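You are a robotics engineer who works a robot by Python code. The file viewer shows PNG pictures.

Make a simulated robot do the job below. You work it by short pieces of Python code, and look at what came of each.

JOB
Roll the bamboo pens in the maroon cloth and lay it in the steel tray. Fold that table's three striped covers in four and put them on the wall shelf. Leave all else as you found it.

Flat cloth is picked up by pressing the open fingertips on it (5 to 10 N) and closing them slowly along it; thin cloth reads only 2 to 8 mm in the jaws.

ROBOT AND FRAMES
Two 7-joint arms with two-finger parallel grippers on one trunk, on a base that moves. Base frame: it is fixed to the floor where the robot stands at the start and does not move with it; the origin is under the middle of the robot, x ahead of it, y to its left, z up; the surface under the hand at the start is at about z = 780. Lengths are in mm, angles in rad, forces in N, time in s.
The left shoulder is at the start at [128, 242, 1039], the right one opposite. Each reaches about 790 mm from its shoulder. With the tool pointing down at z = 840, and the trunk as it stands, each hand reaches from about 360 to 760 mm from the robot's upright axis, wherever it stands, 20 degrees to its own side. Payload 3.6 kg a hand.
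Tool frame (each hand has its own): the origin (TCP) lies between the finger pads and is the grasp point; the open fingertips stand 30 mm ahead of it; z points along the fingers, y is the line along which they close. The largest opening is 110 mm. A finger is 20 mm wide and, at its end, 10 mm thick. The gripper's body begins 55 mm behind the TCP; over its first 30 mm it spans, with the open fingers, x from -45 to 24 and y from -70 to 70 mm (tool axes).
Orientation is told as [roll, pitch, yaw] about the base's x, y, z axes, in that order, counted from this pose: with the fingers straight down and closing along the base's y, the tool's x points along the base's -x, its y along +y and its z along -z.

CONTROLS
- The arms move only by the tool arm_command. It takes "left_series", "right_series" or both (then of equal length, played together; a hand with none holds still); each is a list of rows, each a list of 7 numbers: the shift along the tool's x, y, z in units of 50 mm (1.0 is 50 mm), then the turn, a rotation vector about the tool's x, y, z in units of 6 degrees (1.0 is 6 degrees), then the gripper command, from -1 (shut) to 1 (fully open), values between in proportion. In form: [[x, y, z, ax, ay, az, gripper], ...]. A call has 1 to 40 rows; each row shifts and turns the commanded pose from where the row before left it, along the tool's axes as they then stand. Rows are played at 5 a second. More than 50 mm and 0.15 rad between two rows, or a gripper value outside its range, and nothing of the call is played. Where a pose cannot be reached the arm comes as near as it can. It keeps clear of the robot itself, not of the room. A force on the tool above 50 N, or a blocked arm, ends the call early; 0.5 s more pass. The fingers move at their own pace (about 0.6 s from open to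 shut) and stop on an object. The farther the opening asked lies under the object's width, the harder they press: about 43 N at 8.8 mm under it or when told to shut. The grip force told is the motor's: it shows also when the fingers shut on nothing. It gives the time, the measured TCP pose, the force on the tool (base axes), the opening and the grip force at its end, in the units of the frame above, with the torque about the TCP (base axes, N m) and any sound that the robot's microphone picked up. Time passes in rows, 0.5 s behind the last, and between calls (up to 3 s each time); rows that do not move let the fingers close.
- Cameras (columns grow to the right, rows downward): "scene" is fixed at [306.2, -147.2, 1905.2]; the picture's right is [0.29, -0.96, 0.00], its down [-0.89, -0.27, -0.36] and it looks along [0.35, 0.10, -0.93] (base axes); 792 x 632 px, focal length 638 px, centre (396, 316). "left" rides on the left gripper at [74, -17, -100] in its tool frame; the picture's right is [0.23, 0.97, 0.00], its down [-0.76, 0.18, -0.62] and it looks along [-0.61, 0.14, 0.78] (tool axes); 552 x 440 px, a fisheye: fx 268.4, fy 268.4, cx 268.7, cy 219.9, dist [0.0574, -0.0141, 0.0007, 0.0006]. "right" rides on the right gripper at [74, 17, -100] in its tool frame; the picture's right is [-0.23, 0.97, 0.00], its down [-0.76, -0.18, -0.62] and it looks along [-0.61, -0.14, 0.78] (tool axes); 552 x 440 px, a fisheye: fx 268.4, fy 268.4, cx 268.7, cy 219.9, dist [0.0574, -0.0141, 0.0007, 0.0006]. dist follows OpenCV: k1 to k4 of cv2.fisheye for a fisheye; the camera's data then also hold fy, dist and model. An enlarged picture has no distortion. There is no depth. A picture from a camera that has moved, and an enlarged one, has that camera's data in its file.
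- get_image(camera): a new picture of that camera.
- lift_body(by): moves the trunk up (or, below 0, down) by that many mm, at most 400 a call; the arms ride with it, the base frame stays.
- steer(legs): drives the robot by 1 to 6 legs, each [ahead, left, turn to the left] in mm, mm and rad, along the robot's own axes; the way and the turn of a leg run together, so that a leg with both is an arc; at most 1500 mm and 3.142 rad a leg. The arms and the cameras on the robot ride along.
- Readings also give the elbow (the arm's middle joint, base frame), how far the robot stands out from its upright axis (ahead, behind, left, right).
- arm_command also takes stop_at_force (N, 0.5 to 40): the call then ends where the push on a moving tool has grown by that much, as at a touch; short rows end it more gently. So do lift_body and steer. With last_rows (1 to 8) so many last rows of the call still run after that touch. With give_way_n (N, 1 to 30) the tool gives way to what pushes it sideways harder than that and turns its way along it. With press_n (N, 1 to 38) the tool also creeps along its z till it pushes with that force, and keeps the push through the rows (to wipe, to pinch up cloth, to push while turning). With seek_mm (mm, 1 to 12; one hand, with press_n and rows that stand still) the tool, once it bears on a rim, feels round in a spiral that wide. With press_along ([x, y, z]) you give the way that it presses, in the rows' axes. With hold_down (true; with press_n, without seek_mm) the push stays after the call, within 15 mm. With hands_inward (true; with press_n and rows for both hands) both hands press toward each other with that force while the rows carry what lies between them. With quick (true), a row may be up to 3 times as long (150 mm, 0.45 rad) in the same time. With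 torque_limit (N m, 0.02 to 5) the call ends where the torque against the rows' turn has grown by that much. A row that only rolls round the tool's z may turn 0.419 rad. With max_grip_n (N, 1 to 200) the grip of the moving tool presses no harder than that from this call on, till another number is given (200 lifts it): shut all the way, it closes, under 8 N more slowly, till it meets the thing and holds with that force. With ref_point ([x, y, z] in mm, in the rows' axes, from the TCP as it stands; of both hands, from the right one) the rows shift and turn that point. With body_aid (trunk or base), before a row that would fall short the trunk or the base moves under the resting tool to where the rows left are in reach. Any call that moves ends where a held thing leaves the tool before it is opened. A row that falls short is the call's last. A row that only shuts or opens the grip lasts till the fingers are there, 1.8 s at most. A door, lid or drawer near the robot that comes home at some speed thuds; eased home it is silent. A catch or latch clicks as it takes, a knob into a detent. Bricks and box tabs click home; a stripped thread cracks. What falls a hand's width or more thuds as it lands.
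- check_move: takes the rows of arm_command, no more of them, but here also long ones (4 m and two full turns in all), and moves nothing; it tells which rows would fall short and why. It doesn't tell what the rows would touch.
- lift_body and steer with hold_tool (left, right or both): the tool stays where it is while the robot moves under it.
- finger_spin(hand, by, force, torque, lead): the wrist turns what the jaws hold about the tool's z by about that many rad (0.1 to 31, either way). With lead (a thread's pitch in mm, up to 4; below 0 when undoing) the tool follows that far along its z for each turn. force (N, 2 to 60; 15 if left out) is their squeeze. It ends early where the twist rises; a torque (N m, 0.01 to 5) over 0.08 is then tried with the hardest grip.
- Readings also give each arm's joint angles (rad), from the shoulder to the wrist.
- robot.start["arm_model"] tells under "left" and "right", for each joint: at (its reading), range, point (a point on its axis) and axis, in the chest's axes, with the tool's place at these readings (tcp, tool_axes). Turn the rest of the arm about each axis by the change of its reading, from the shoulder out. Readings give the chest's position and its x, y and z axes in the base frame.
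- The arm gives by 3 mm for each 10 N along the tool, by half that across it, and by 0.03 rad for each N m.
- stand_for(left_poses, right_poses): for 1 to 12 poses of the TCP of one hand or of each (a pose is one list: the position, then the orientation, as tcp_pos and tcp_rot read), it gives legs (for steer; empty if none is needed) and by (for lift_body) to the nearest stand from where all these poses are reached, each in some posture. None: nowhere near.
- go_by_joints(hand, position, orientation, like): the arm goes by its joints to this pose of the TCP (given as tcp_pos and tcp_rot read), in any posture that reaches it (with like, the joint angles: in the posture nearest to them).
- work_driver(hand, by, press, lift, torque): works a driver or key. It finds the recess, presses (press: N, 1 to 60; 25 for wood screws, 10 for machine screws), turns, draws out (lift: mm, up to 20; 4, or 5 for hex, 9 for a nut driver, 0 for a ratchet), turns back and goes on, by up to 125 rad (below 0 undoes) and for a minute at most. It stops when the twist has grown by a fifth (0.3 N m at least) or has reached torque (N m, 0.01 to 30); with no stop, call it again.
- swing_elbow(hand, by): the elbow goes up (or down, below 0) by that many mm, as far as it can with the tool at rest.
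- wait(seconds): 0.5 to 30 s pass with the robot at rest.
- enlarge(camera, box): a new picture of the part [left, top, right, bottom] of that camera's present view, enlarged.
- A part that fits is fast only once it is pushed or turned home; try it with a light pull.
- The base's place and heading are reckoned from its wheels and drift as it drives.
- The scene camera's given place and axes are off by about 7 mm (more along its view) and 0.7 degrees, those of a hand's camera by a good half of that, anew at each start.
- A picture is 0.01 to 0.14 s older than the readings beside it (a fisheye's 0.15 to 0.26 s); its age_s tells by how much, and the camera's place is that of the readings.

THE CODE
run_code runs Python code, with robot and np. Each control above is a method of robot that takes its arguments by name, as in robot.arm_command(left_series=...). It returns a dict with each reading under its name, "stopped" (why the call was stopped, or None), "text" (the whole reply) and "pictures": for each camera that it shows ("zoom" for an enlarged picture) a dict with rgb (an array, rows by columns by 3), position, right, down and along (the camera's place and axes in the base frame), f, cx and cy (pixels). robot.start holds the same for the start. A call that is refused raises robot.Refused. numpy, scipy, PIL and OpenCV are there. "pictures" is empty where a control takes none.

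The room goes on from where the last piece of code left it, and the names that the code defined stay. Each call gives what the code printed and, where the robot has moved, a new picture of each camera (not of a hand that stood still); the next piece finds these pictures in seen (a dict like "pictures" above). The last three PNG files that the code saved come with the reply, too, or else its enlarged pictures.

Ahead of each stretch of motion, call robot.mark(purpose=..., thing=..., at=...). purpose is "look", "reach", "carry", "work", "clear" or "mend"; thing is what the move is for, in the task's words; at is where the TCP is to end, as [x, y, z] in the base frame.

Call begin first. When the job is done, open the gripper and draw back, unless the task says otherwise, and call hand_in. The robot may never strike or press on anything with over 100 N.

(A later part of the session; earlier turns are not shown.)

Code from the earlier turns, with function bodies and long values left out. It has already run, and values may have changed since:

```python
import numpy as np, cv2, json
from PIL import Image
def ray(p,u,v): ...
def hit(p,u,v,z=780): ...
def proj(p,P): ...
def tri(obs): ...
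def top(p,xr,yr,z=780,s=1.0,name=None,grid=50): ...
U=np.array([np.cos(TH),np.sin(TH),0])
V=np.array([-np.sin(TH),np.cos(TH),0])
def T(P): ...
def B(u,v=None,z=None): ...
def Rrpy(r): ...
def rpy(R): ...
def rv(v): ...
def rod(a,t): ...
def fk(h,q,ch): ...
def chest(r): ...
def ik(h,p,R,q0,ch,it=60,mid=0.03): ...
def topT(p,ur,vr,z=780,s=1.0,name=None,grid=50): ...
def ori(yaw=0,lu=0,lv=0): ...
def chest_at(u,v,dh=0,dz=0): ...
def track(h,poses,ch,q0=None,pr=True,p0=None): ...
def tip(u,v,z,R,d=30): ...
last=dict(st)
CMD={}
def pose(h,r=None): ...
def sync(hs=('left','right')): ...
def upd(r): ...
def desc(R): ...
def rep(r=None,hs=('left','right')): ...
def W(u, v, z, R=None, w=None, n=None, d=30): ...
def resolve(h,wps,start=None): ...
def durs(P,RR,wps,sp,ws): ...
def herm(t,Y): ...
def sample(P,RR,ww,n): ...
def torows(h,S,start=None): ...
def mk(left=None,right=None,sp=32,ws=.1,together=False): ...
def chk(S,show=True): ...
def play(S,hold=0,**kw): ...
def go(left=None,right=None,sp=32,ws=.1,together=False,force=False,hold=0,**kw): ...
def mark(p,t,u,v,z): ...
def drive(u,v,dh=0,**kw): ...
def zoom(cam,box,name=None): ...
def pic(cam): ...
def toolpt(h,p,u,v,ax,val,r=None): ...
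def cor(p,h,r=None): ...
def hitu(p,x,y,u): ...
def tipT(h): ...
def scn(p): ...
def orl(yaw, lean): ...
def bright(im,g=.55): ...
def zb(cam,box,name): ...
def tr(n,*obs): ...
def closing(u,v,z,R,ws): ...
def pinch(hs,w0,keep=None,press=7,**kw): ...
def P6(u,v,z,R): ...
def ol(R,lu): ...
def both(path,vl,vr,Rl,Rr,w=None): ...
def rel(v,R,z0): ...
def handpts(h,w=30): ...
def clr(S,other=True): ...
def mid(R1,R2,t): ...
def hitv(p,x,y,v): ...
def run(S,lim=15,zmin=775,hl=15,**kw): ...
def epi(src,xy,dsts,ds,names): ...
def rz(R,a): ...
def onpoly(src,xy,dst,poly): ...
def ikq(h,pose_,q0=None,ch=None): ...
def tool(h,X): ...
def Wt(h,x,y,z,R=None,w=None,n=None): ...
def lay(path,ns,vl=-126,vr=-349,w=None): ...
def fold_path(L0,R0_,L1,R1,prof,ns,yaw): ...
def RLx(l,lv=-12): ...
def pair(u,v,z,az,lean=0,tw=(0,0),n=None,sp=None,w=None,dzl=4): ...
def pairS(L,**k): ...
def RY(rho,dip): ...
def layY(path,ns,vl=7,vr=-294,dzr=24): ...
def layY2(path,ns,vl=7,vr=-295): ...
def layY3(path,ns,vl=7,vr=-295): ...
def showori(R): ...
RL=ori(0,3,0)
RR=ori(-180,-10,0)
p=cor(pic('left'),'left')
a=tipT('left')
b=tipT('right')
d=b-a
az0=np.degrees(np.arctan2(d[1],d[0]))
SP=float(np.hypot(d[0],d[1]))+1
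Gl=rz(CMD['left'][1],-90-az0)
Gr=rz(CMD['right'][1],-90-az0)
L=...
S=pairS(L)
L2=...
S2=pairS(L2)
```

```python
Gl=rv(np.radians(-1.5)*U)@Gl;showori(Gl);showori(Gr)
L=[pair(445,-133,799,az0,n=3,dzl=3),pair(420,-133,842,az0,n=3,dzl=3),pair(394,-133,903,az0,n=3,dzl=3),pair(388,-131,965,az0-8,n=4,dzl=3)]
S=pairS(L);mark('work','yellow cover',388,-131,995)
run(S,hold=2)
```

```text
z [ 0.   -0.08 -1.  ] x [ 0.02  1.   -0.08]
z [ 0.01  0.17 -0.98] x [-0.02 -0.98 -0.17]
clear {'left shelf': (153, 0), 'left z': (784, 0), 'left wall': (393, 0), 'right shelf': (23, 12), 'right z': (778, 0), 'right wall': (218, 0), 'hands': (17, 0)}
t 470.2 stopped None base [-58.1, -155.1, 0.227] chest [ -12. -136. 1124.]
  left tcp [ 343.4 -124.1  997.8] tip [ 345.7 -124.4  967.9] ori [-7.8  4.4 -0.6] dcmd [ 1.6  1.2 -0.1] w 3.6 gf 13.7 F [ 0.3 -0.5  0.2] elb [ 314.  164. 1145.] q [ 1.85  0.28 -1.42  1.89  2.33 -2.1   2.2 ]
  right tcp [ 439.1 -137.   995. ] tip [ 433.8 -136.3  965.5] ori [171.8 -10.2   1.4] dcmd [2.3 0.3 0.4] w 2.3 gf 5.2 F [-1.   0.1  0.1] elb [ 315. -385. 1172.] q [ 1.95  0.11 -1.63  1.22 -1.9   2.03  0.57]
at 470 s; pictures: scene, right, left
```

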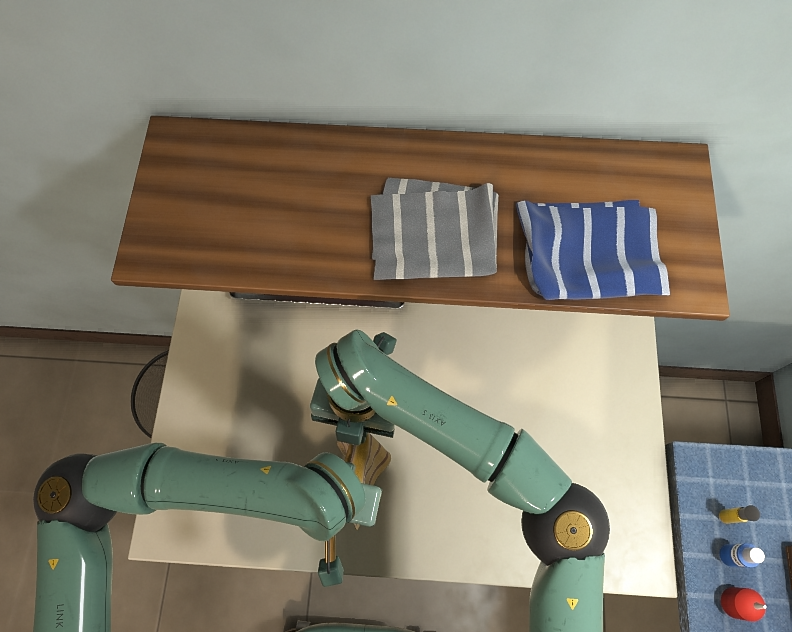

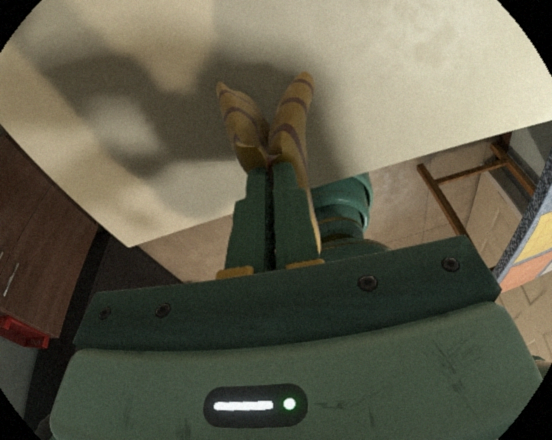

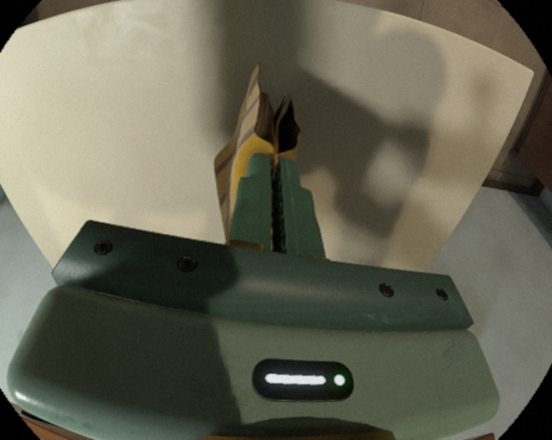

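```python
zb('left',[170,45,370,205],'l.png');zb('right',[170,50,370,210],'r.png')
pl=cor(pic('left'),'left');pr=cor(pic('right'),'right')
```

```text
at 472 s; pictures: l.png, r.png
```

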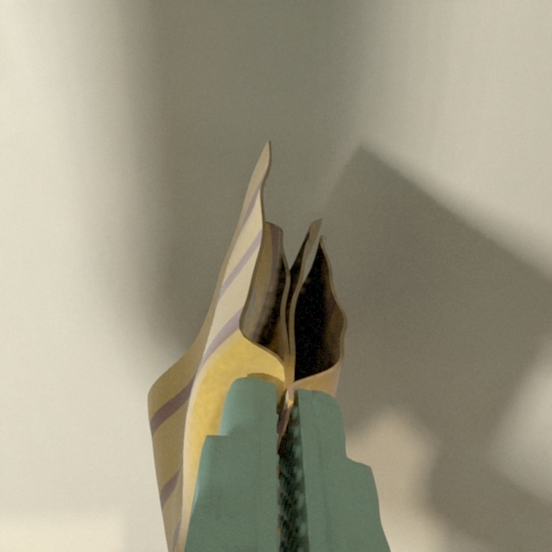

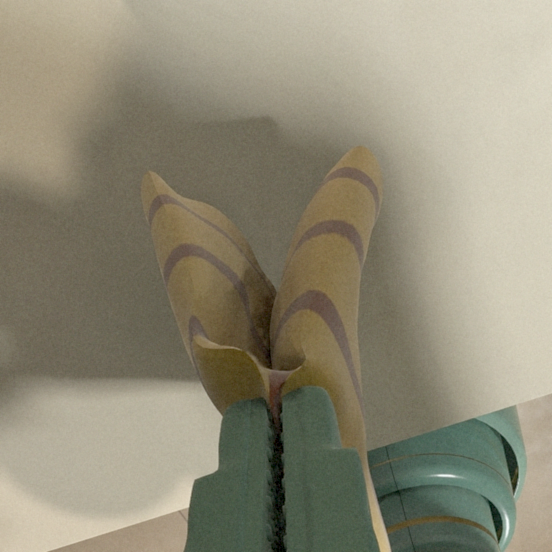

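```python
L2=[pair(398,-128,1010,-48,6,dzl=3),pair(420,-124,1085,-88,26,dzl=3),pair(445,-120,1205,-90,50,dzl=3),pair(495,-120,1335,-90,64,dzl=3)]
S2=pairS(L2,sp=30,ws=.09);clr(S2);chk(S2)
du,dv=130,100
L3=L2+[pair(u-du,-20-dv,z,-90,l,dzl=4) for u,z,l in ((790,1325,66),(745,1285,63),(690,1225,58),(640,1156,52),(545,1208,55))]
S3=pairS(L3,sp=30,ws=.09);chk(S3)
for j,h in enumerate(('left','right')):
    track(h,[(x[j]['q']-30*x[j]['R'][:,2],x[j]['R']) for x in L3],chest(last),last[h+'_joint angles'])
print([ (j['range']) for j in robot.start['arm_model']['left']['joints']] if 'joints' in robot.start['arm_model']['left'] else robot.start['arm_model']['left'])
```

```text
clear {'left shelf': (135, 21), 'left z': (968, 0), 'left wall': (336, 29), 'right shelf': (23, 1), 'right z': (964, 0), 'right wall': (278, 0), 'hands': (16, 4)}
check 30 rows: every row is in reach
check 48 rows: every row is in reach
left [ 364.  -93. 1043.] q [ 1.79  0.36 -1.21  1.92  2.4  -2.34  1.54] err 0 0.00 w0 elb [ 309.  189. 1132.] wr [ 334.  -82. 1230.]
left [ 405.  -77. 1115.] q [ 1.78  0.34 -1.01  1.92  2.37 -2.63  0.92] err 0 0.00 w0 elb [ 310.  185. 1135.] wr [ 322.  -62. 1285.]
left [ 422.  -73. 1227.] q [ 1.93  0.31 -0.93  1.93  2.15 -2.7   0.81] err 0 0.00 w0 elb [ 306.  178. 1183.] wr [ 277.  -58. 1349.]
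left [ 468.  -73. 1351.] q [ 1.95  0.06 -0.61  1.61  1.68 -2.73  0.33] err 0 0.00 w0 elb [ 311.  106. 1196.] wr [ 298.  -58. 1434.]
left [ 633.  -73. 1341.] q [ 1.99 -0.07 -0.57  0.9   0.87 -1.73 -0.58] err 0 0.00 w0 elb [ 306.   67. 1207.] wr [ 460.  -58. 1418.]
left [ 588.  -73. 1303.] q [ 1.81 -0.04 -0.51  1.27  0.98 -2.08 -0.37] err 0 0.00 w0 elb [ 318.   77. 1154.] wr [ 420.  -58. 1388.]
left [ 535.  -73. 1245.] q [ 1.6  -0.09 -0.43  1.6   1.16 -2.52 -0.09] err 0 0.00 w0 elb [ 317.   64. 1089.] wr [ 374.  -58. 1345.]
left [ 486.  -73. 1178.] q [ 1.53  0.09 -0.64  1.85  1.7  -2.84  0.49] err 0 0.00 w0 elb [ 316.  115. 1064.] wr [ 337.  -58. 1295.]
left [ 390.  -73. 1229.] q [ 1.96  0.32 -0.94  2.08  2.28 -2.84  1.04] err 0 0.00 w0 elb [ 303.  182. 1190.] wr [ 235.  -58. 1338.]
right [ 428. -165. 1040.] q [ 1.95  0.31 -1.46  1.52 -2.02  1.98  1.43] err 0 0.00 w0 elb [ 308. -447. 1175.] wr [ 429. -190. 1228.]
right [ 409. -173. 1112.] q [ 2.02  0.42 -1.31  1.9  -2.34  1.99  2.34] err 0 0.00 w0 elb [ 293. -481. 1197.] wr [ 326. -206. 1280.]
right [ 422. -169. 1224.] q [ 2.23  0.41 -1.3   1.92 -2.53  1.96  2.37] err 0 0.00 w0 elb [ 270. -478. 1257.] wr [ 278. -202. 1343.]
right [ 468. -169. 1348.] q [ 2.38  0.34 -1.28  1.6  -2.57  1.83  2.18] err 0 0.00 w0 elb [ 253. -456. 1298.] wr [ 300. -202. 1429.]
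right [ 633. -169. 1337.] q [ 2.21  0.08 -1.23  0.88 -2.55  1.39  1.92] err 0 0.00 w0 elb [ 288. -376. 1259.] wr [ 461. -202. 1412.]
right [ 589. -169. 1298.] q [ 2.18  0.23 -1.29  1.25 -2.6   1.54  2.08] err 0 0.00 w0 elb [ 290. -422. 1248.] wr [ 421. -202. 1382.]
right [ 535. -169. 1240.] q [ 2.15  0.34 -1.34  1.58 -2.62  1.68  2.24] err 0 0.00 w0 elb [ 288. -457. 1234.] wr [ 375. -202. 1339.]
right [ 487. -169. 1174.] q [ 2.09  0.41 -1.38  1.84 -2.64  1.78  2.38] err 0 0.00 w0 elb [ 289. -477. 1215.] wr [ 338. -202. 1288.]
right [ 391. -169. 1225.] q [ 2.27  0.43 -1.31  2.06 -2.59  2.01  2.45] err 0 0.00 w0 elb [ 264. -483. 1266.] wr [ 237. -202. 1331.]
{'at': [2.32216, 0.79692, -1.59837, 1.87588, 2.71416, -2.1766, 1.87902], 'range': [[-1.15192, 2.96706], [-0.40143, 2.56563], [-2.56563, 2.56563], [0.03491, 2.51327], [-2.86234, 2.86234], [-2.86234, 2.86234], [-3.00197, 3.00197]], 'point': [[19.2, 173.7, 0.1], [19.2, 241.7, 0.1], [67.0, 308.6, 44.8], [194.2, 444.4, 162.8], [246.6, 377.0, 208.1], [317.6, 204.4, 267.5], [334.6, 204.5, 215.1]], 'axis': [[0.0, -1.0, 0.0], [-0.6832, 0.0, 0.7303], [-0.5104, -0.7152, -0.4775], [0.6685, 0.0193, -0.7435], [-0.3626, 0.8812, -0.3032], [-0.9413, 0.256, 0.2202], [-0.3091, -0.0005, 0.951]], 'slides': [False, False, False, False, False, False, False], 'tcp': [376.3, 204.5, 86.8], 'tool_axes': [[-0.951, -0.0078, -0.3091], [-0.0076, 1.0, -0.0019], [0.3091, 0.0005, -0.951]]}
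at 472 s; pictures: scene
```

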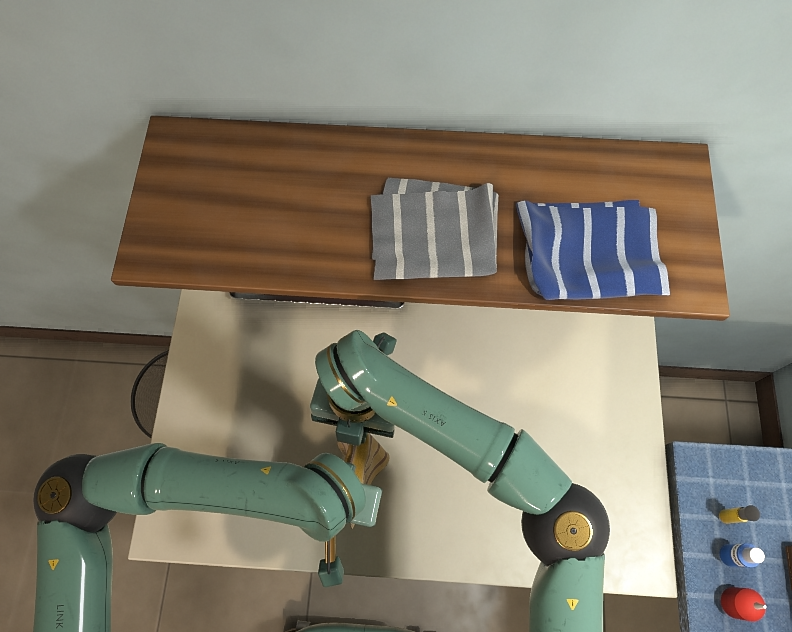

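```python
L2=[pair(394,-128,1010,-48,6,dzl=3),pair(420,-124,1085,-88,26,dzl=3),pair(448,-120,1205,-90,50,dzl=3),pair(500,-120,1338,-90,64,dzl=3)]
S2=pairS(L2,sp=30,ws=.09);mark('carry','yellow cover',473,-120,1351)
run(S2,hold=1,hl=14)
```

```text
clear {'left shelf': (133, 21), 'left z': (968, 0), 'left wall': (331, 29), 'right shelf': (23, 1), 'right z': (964, 0), 'right wall': (278, 0), 'hands': (16, 4)}
t 479.0 stopped None base [-58.1, -155.1, 0.227] chest [ -12. -136. 1124.]
  left tcp [ 474.6  -71.  1353. ] tip [ 501.5  -73.4 1339.9] ori [-93.7  63.8  -5.7] dcmd [ 1.5  2.5 -1.1] w 3.4 gf 12.3 F [-0.3 -1.2  0.1] elb [ 293.  154. 1237.] q [ 2.11  0.23 -0.87  1.58  1.68 -2.36  0.23]
  right tcp [ 477.2 -168.  1351.2] tip [ 503.8 -162.8 1338.2] ori [95.3 63.1 12.2] dcmd [3.9 1.3 0.4] w 2.3 gf 4.7 F [-0.4  0.4 -0.1] elb [ 252. -451. 1301.] q [ 2.39  0.32 -1.3   1.54 -2.54  1.8   2.16]
at 479 s; pictures: scene, right, left
```

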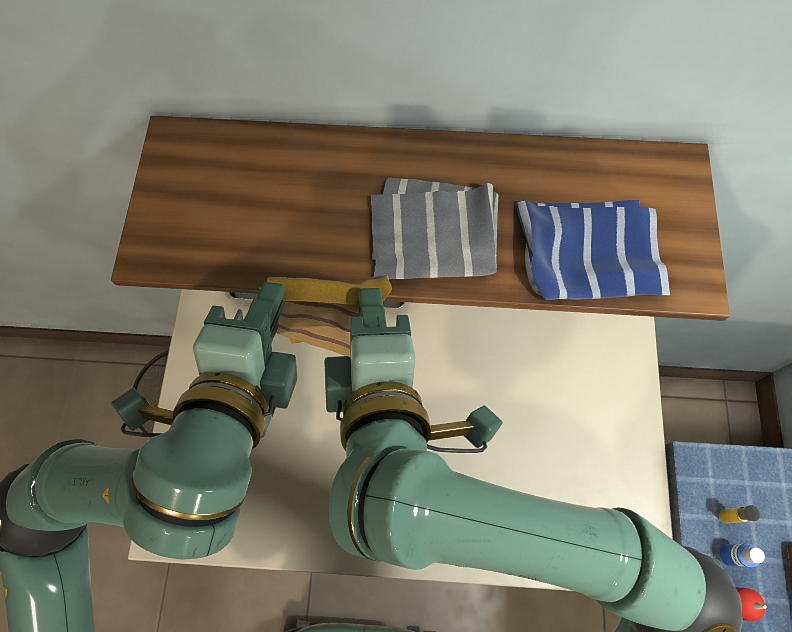

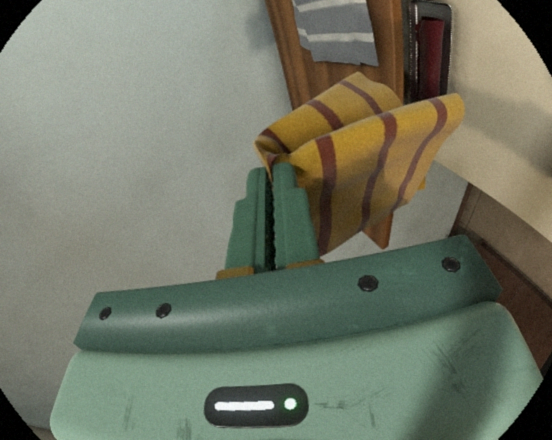

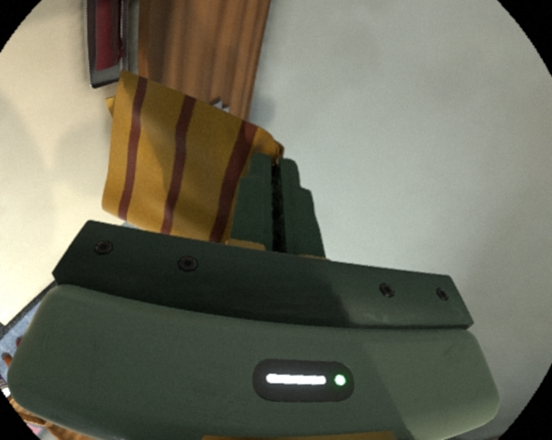

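```python
pl=cor(pic('left'),'left');pr=cor(pic('right'),'right')
Image.fromarray(cv2.resize(bright(pl['rgb'][40:270,60:320],.7),None,fx=3.5,fy=3.5,interpolation=cv2.INTER_CUBIC)).save('l.png')
Image.fromarray(cv2.resize(bright(pr['rgb'][40:270,230:490],.7),None,fx=3.5,fy=3.5,interpolation=cv2.INTER_CUBIC)).save('r.png')
tr('near R',(pl,103,209),(pr,461,95))
tr('near L outer',(pl,122,70),(pr,388,248))
tr('near L ?',(pl,108,101),(pr,425,187))
tr('near L ?2',(pl,122,70),(pr,425,187))
tr('near L ?3',(pl,108,101),(pr,388,248))
for v in (-175,-185,-195): print(hitv(pr,358,72,v).round())
```

```text
near R [ 482.5 -175.4 1187.9] [3. 3.]
near L outer [ 485.5  -34.2 1244.7] [7.1 7.1]
near L ? [ 501.7  -72.1 1189.7] [0.3 0.3]
near L ?2 [ 517.8  -53.2 1176. ] [7. 7.]
near L ?3 [ 475.4  -49.3 1251.1] [11.4 11.4]
[ 572. -175. 1212.]
[ 551. -185. 1231.]
[ 531. -195. 1250.]
at 480 s; pictures: l.png, r.png
```

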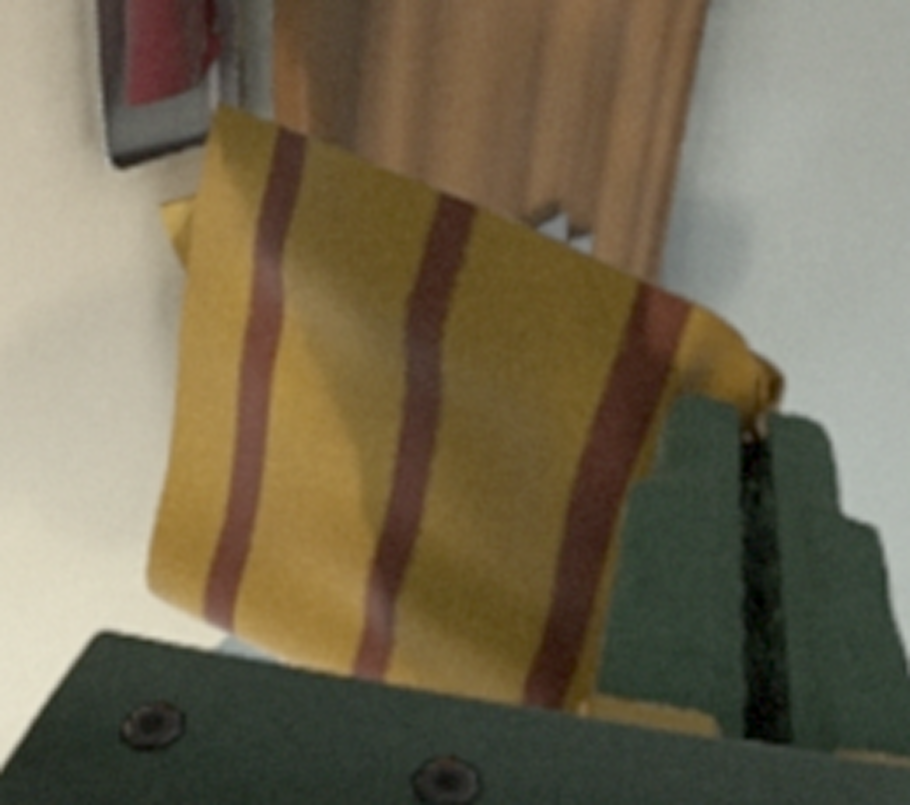

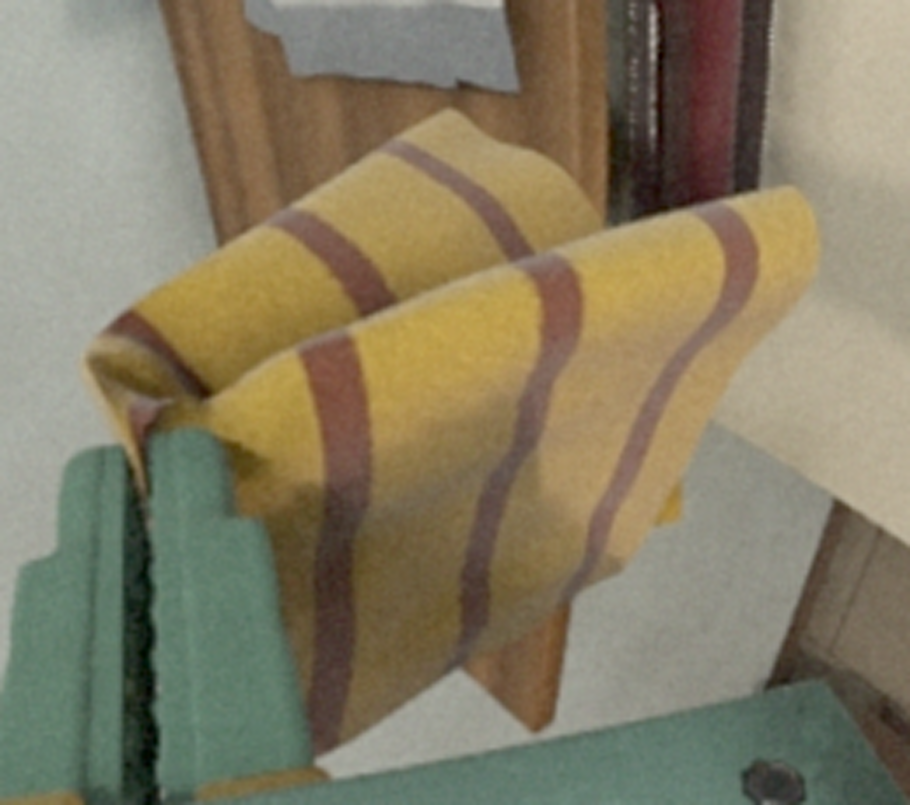

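```python
tr('near L outer',(pl,122,70),(pr,407,203))
du,dv=120,98
P=[(792,1312,66),(775,1289,66),(748,1284,65),(710,1260,63),(670,1220,61),(640,1178,59),(624,1155,58),(545,1208,60)]
L3=[pair(u-du,-22-dv,z,-90,l,dzl=5) for u,z,l in P]
S3=pairS(L3,sp=30,ws=.09)
if chk(S3):
    mark('carry','yellow cover',473+du,-120+dv,1351)
    drive(-91.5+du,-138+dv)
print(T(np.r_[last['robot x, y, heading'][:2],0]))
```

```text
near L outer [ 511.9  -47.  1198.9] [1.6 1.6]
check 24 rows: every row is in reach
t 481.9 stopped None base [33.7, -31.7, 0.225] chest [ 106.  -38. 1123.]
  left tcp [ 593.    27.1 1352.1] tip [ 619.8   24.6 1338.9] ori [-93.8  63.6  -5.8] dcmd [0. 0. 0.] w 3.4 gf 12.5 F [ 0.1 -1.   0.3] elb [ 411.  252. 1237.] q [ 2.11  0.23 -0.87  1.59  1.68 -2.36  0.23]
  right tcp [ 595.8  -69.8 1350.2] tip [ 622.3  -64.7 1337.1] ori [95.2 63.  12.1] dcmd [0. 0. 0.] w 2.3 gf 4.9 F [ 0.   0.5 -0.2] elb [ 368. -353. 1301.] q [ 2.39  0.32 -1.3   1.54 -2.54  1.8   2.16]
[ 25.71 -38.47   0.  ]
at 482 s; pictures: scene, right, left
```

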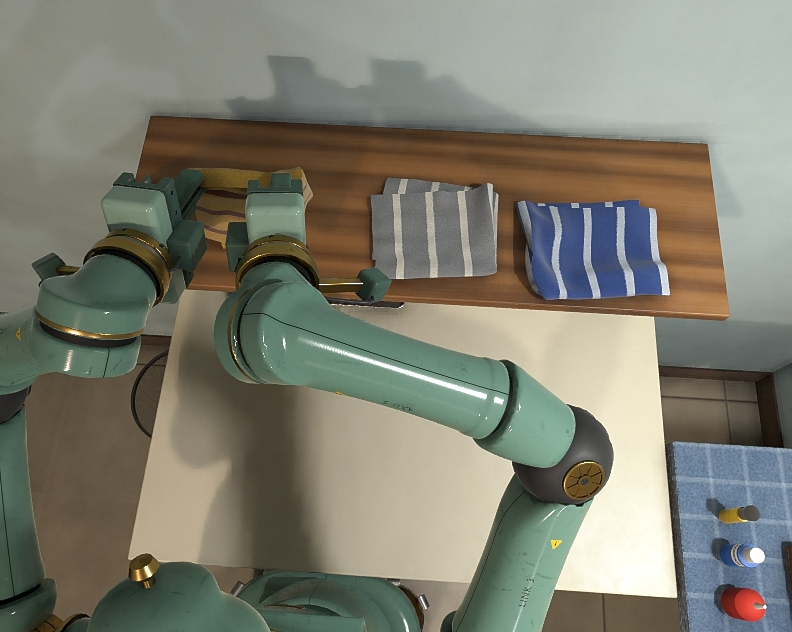

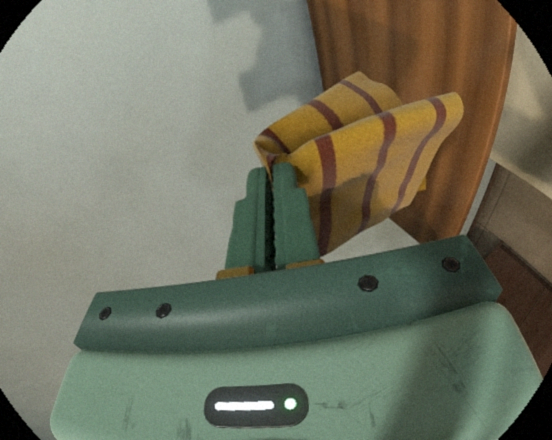

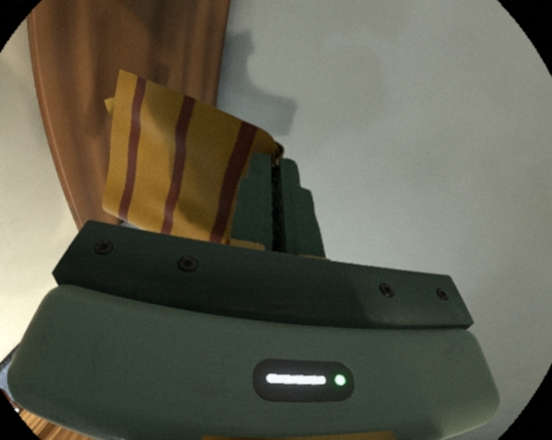

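```python
print(last['t'],tipT('left'),tipT('right'),last['left_width'],last['right_width'])
VC=-22
P=[(720,1330,65,None),(790,1308,66,None)]
Q=[(775,1289,66,3),(748,1284,65,3),(710,1260,63,3),(670,1220,61,4),(640,1178,59,4),(624,1155,58,4)]
L=[pair(u,VC,z,-90,l,dzl=5,n=n) for u,z,l,n in P+Q]
S=pairS(L,sp=26,ws=.09);clr(S);chk(S)
```

```text
481.9 [ 619.82   24.64 1338.9 ] [ 622.27  -64.72 1337.1 ] 3.4 2.3
clear {'left shelf': (7, 28), 'left z': (1151, 28), 'left wall': (41, 7), 'right shelf': (1, 28), 'right z': (1145, 28), 'right wall': (40, 7), 'hands': (21, 28)}
check 29 rows: every row is in reach
at 484 s; pictures: scene
```

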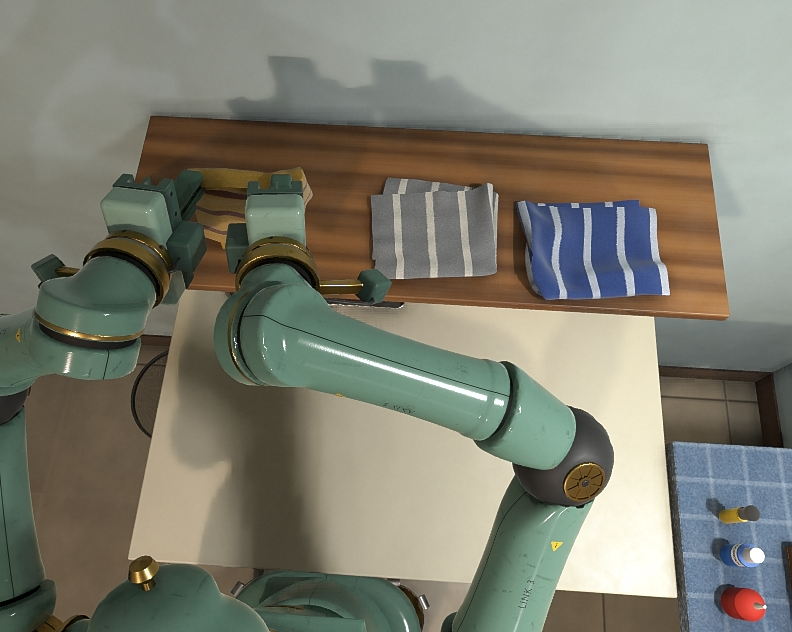

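```python
S=pairS([pair(720,VC,1330,-90,65,dzl=5,n=4),pair(790,VC,1308,-90,66,dzl=5,n=6)],sp=26,ws=.09)
mark('carry','yellow cover',763,VC,1322)
run(S,hold=2)
```

```text
clear {'left shelf': (148, 9), 'left z': (1292, 9), 'left wall': (41, 9), 'right shelf': (141, 9), 'right z': (1285, 9), 'right wall': (40, 9), 'hands': (21, 9)}
t 486.3 stopped None base [33.4, -32.0, 0.225] chest [ 105.  -38. 1123.]
  left tcp [ 761.1   24.2 1326.3] tip [ 788.4   22.  1314.1] ori [-94.   65.8  -5.4] dcmd [-1.6 -0.3  1.2] w 3.4 gf 11.8 F [-0.3 -0.8  0.2] elb [ 419.  189. 1223.] q [ 2.06  0.03 -0.89  0.88  1.08 -1.59 -0.5 ]
  right tcp [ 761.5  -71.  1320. ] tip [ 788.6  -65.9 1308.2] ori [95.4 65.6 12.4] dcmd [-1.4  0.2  0.2] w 2.3 gf 4.9 F [-0.4 -0.   0. ] elb [ 405. -278. 1256.] q [ 2.21  0.08 -1.32  0.86 -2.48  1.31  1.97]
at 486 s; pictures: scene, right, left
```

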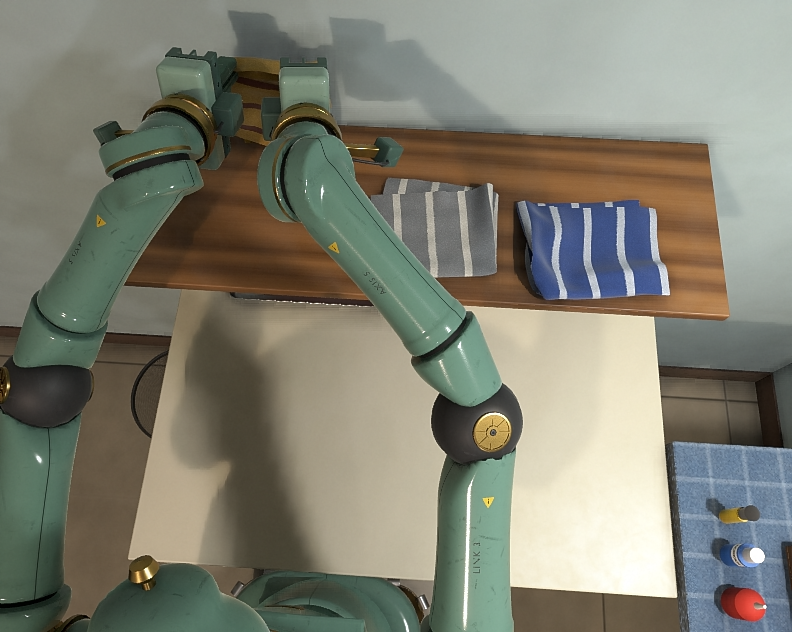

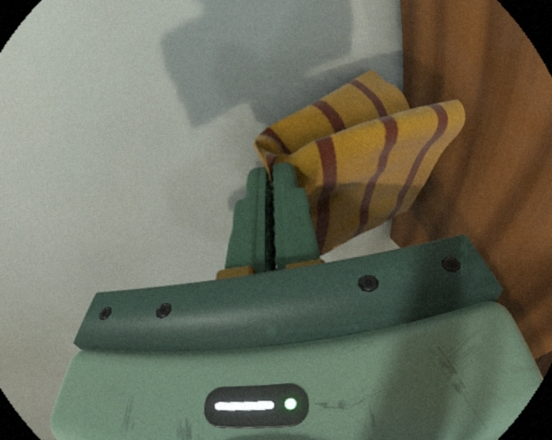

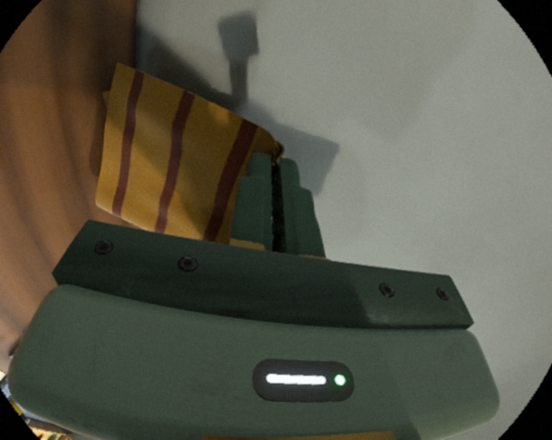

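```python
Q=[(787,1292,66,3),(770,1286,66,2),(742,1282,65,3),(705,1259,63,3),(668,1220,61,4)]
S=pairS([pair(u,VC,z,-90,l,dzl=5,n=n) for u,z,l,n in Q],sp=26,ws=.09)
mark('carry','yellow cover',592,VC,1172)
run(S)
```

```text
clear {'left shelf': (70, 14), 'left z': (1213, 14), 'left wall': (42, 0), 'right shelf': (62, 14), 'right z': (1205, 14), 'right wall': (41, 0), 'hands': (21, 14)}
t 490.1 stopped None base [33.5, -32.0, 0.225] chest [ 105.  -38. 1123.]
  left tcp [ 641.2   25.1 1239.8] tip [ 667.4   22.6 1225.5] ori [-93.9  61.2  -5.8] dcmd [-0.6  0.6  0.3] w 3.4 gf 12.5 F [-0.4 -1.1  0.3] elb [ 431.  260. 1147.] q [ 1.81  0.26 -0.89  1.7   1.41 -2.2   0.13]
  right tcp [ 641.1  -70.6 1234.1] tip [ 667.1  -65.5 1220. ] ori [94.9 60.9 12. ] dcmd [-0.9  0.6 -0. ] w 2.3 gf 4.6 F [-0.2  0.3  0. ] elb [ 398. -369. 1240.] q [ 2.18  0.38 -1.41  1.68 -2.64  1.64  2.35]
at 490 s; pictures: scene, right, left
```

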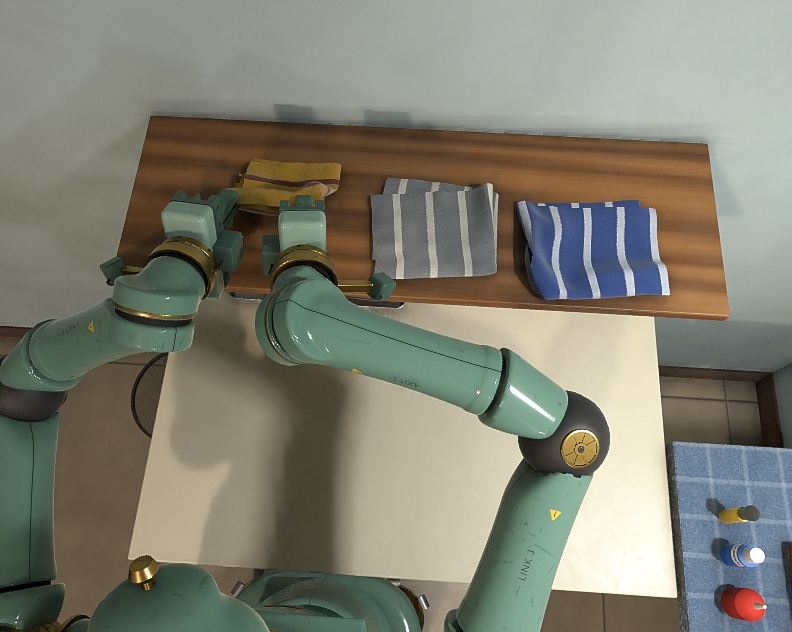

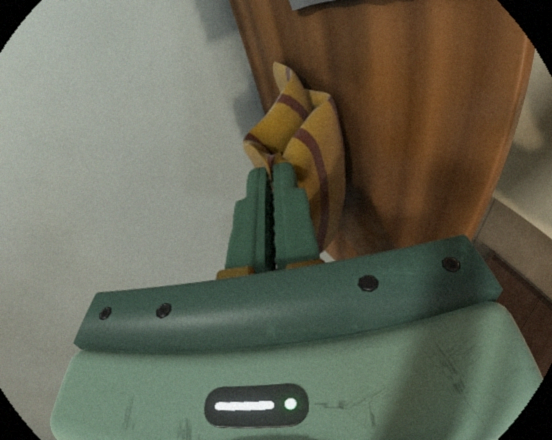

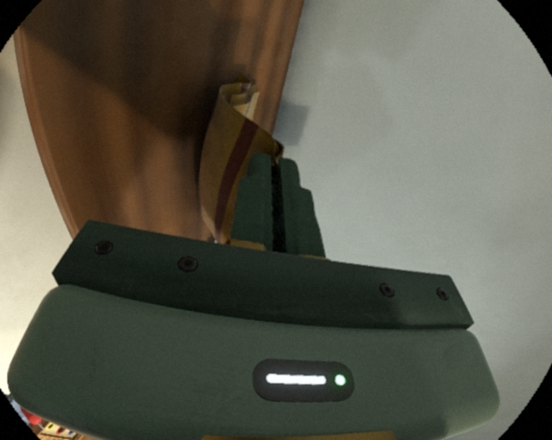

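```python
zb('left',[165,55,325,183],'l.png');zb('right',[205,45,385,189],'r.png');zb('scene',[205,130,365,258],'s.png')
q=scn(pic('scene'));q['position']=q['position']+7*U-6*V
for x,y in ((252,159),(341,164),(240,165)): print(T(hit(q,x,y,1148)).round())
```

```text
[ 781.   33. 1148.]
[ 780.  -93. 1148.]
[ 770.   48. 1148.]
at 490 s; pictures: l.png, r.png, s.png
```

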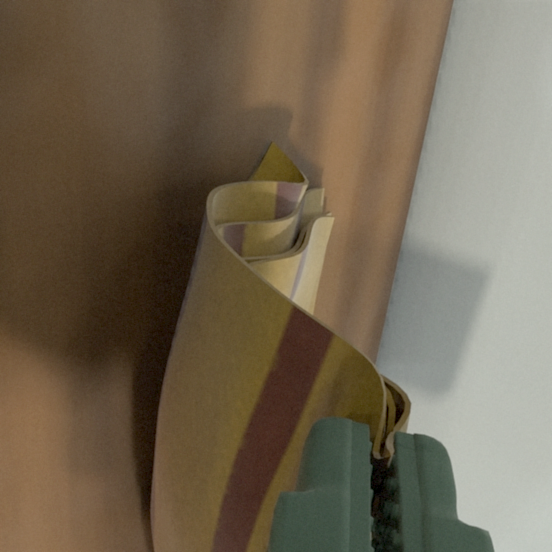

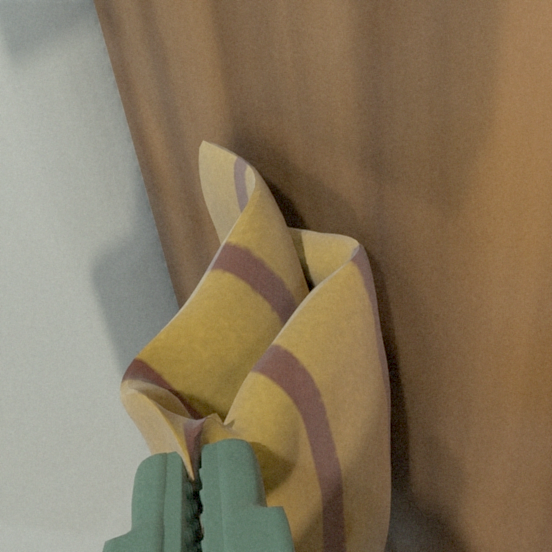

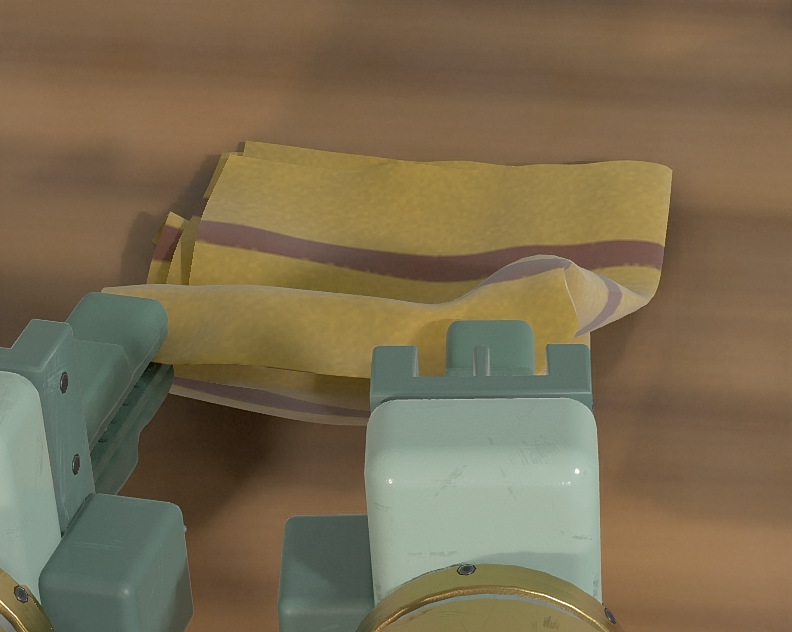

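```python
Z=cor(zoom('left',[195,65,275,129]),'left');Image.fromarray(bright(Z['rgb'],.6)).save('l.png')
Z2=zoom('scene',[222,148,282,196]);Image.fromarray(bright(Z2['rgb'],.65)).save('s.png')
Z1=cor(zoom('left',[165,55,325,183]),'left')
for n,x,y,z in (('tip',273,143,1146),('fold',305,182,1150),('flap in',247,182,1146),('l2 hem',323,189,1152),('top hem',332,215,1156),('belly',210,195,1165)):
    print(n,T(hit(Z1,x,y,z)).round())
Z3=cor(zoom('right',[255,50,355,130]),'right');Image.fromarray(bright(Z3['rgb'],.6)).save('r.png')
```

```text
tip [ 743.   49. 1146.]
fold [ 754.   40. 1150.]
flap in [ 733.   41. 1146.]
l2 hem [ 761.   38. 1152.]
top hem [ 762.   32. 1156.]
belly [ 692.   50. 1165.]
at 490 s; pictures: l.png, s.png, r.png
```

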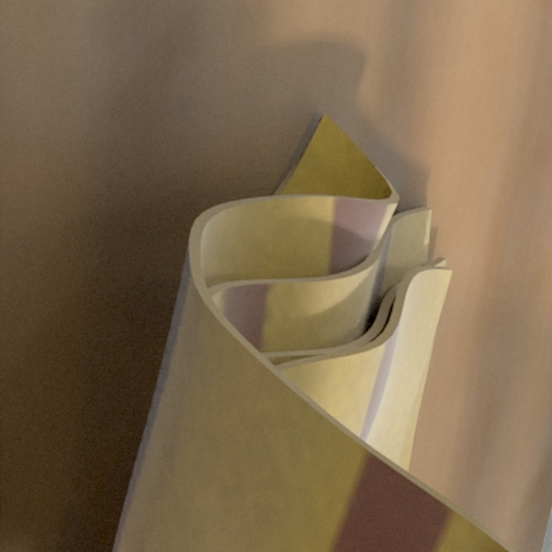

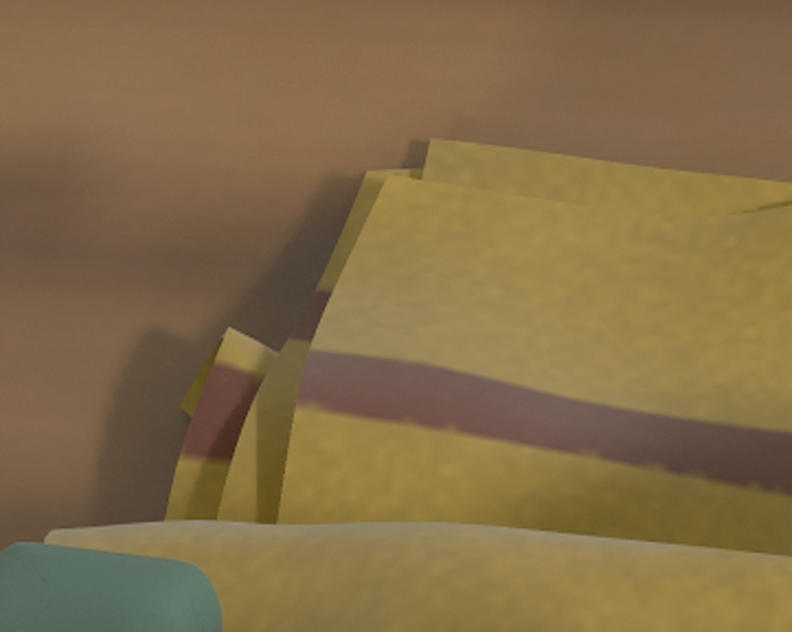

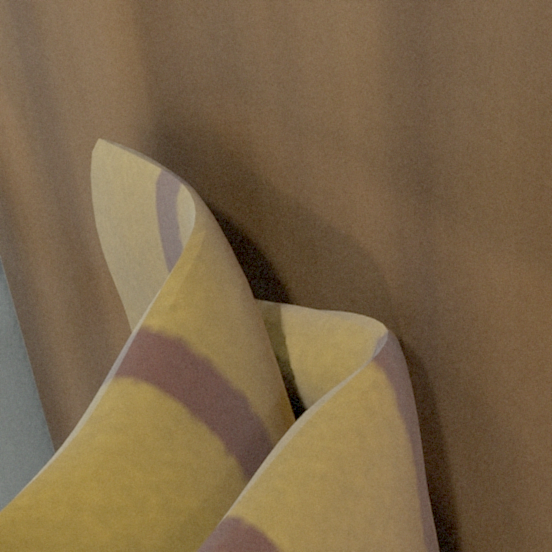

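```python
q=scn(Z2);q['position']=q['position']+7*U-6*V
tr('bend',(Z,395,198),(q,228,328));tr('tip',(Z,325,115),(q,183,408));tr('l2 hem',(Z,431,209),(q,367,171));tr('top hem',(Z,451,270),(q,387,176));tr('l3 hem',(Z,445,260),(q,430,139))
```

```text
bend [ 750.3   42.9 1155. ] [2.3 2.3]
tip [ 746.8   49.7 1145. ] [2. 2.]
l2 hem [ 777.7   34.6 1144.9] [2. 2.]
top hem [ 771.6   29.9 1153.1] [2. 2.]
l3 hem [ 780.6   27.8 1147. ] [2. 2.]
at 490 s; pictures: none, as the robot has not moved
```

```python
Q=[(638,1212,60,3),(614,1188,59,3),(605,1157,58,4)]
S=pairS([pair(u,VC,z,-90,l,dzl=5,n=n) for u,z,l,n in Q],sp=26,ws=.09)
mark('carry','yellow cover',580,VC,1174)
run(S,lim=0,hold=1)
zb('left',[175,55,355,199],'l.png');zb('right',[195,45,375,189],'r.png');zb('scene',[195,150,365,286],'s.png')
```

```text
clear {'left shelf': (9, 9), 'left z': (1153, 9), 'left wall': (168, 0), 'right shelf': (3, 9), 'right z': (1147, 9), 'right wall': (168, 0), 'hands': (21, 9)}
t 492.9 stopped None base [33.4, -32.0, 0.225] chest [ 105.  -38. 1124.]
  left tcp [ 577.8   24.4 1178.6] tip [ 603.2   21.9 1162.9] ori [-93.6  58.1  -5.7] dcmd [-1.8 -0.1  0.8] w 3.4 gf 12.2 F [-0.4 -1.   0.3] elb [ 425.  291. 1134.] q [ 1.78  0.36 -1.01  2.01  1.62 -2.37  0.51]
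  right tcp [ 578.9  -71.3 1173.2] tip [ 604.   -66.1 1157.7] ori [94.5 57.6 11.8] dcmd [-0.9  0.   0.7] w 2.3 gf 5.3 F [-0.2  0.3  0.2] elb [ 395. -390. 1230.] q [ 2.16  0.45 -1.46  1.99 -2.7   1.76  2.53]
at 493 s; pictures: scene, right, left, l.png, r.png, s.png
```

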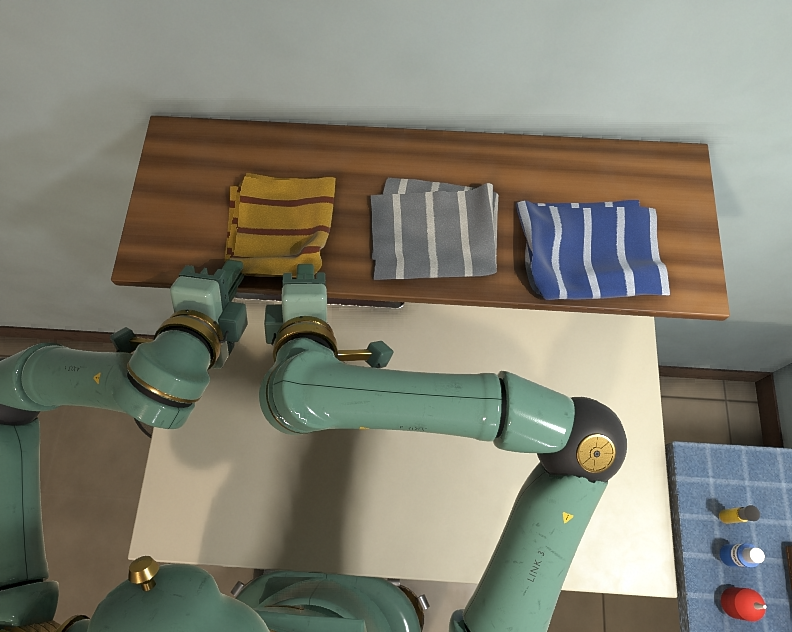

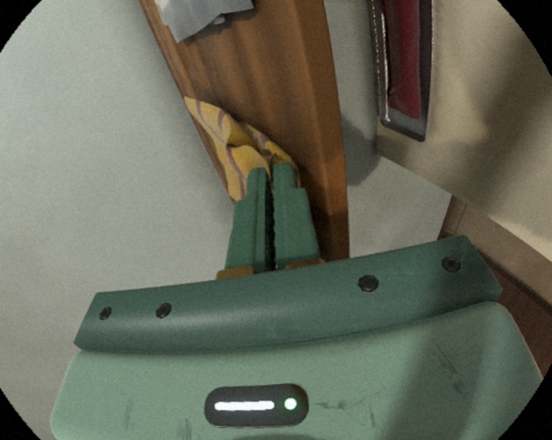

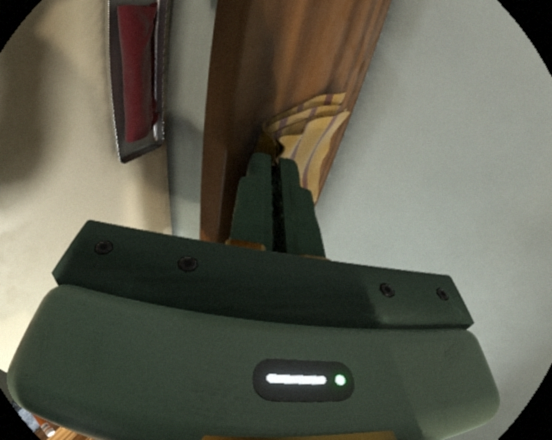

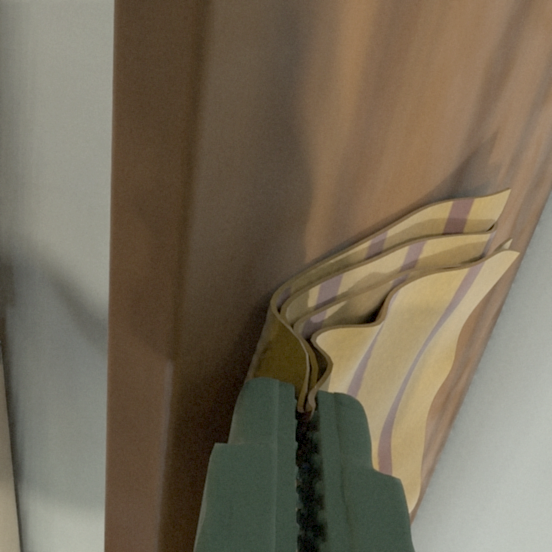

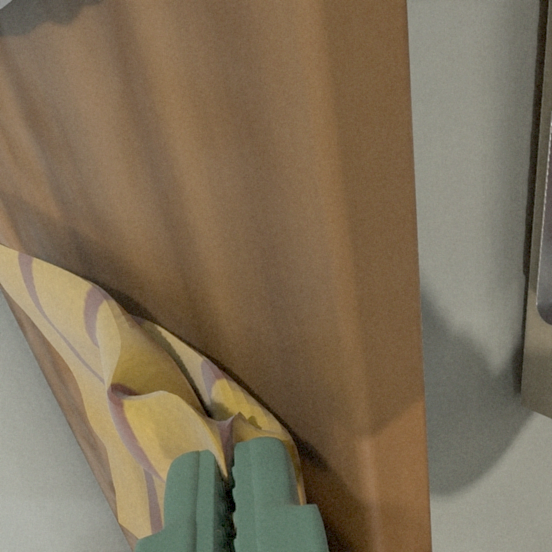

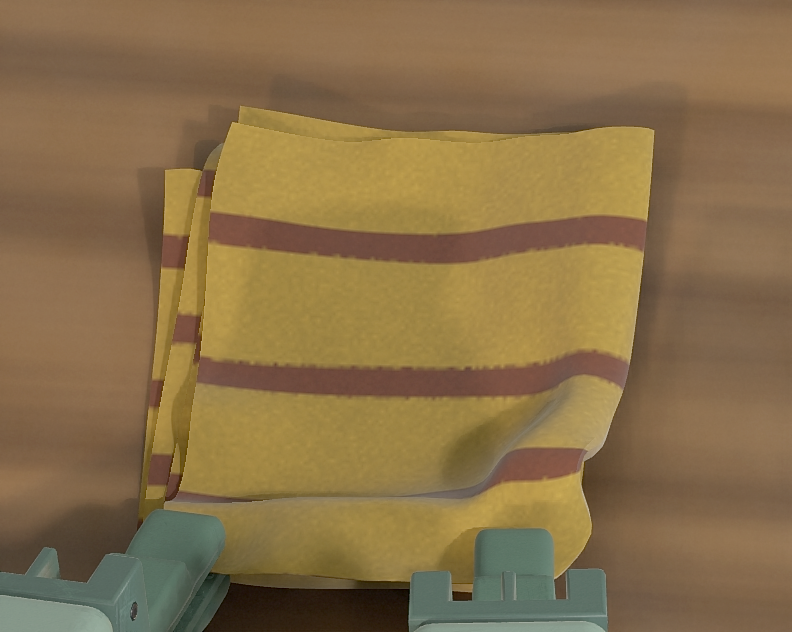

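```python
Zl=cor(zoom('left',[175,55,355,199]),'left');Zr=cor(zoom('right',[195,45,375,189]),'right')
for x,y in ((205,60),(190,250),(172,500)): print('edge L',T(hit(Zl,x,y,1146)).round())
for x,y in ((335,60),(350,250),(368,500)): print('edge R',T(hit(Zr,x,y,1140)).round())
print('belly L',T(hit(Zl,272,298,1150)).round())
q=scn(pic('scene'));q['position']=q['position']+7*U-6*V
topT(q,(540,850),(-560,120),1148,1.5,'b.png')
S=mk(left=[W(603,22,1166,w=12,n=3),W(600,22,1169,w=18,n=2),W(572,22,1183,w=20,n=3),W(540,22,1212,w=24,n=3)],right=[W(604,-66,1161,w=12,n=3),W(601,-66,1164,w=18,n=2),W(572,-66,1178,w=20,n=3),W(540,-66,1207,w=24,n=3)],together=True)
clr(S);chk(S)
```

```text
edge L [ 579.   85. 1146.]
edge L [ 580.   59. 1146.]
edge L [ 584.    4. 1146.]
edge R [ 581. -140. 1140.]
edge R [ 582. -117. 1140.]
edge R [ 584.  -66. 1140.]
belly L [ 603.   47. 1150.]
clear {'left shelf': (5, 0), 'left z': (1149, 0), 'left wall': (222, 0), 'right shelf': (0, 0), 'right z': (1143, 0), 'right wall': (221, 0), 'hands': (20, 1)}
check 11 rows: every row is in reach
at 493 s; pictures: scene, b.png
```

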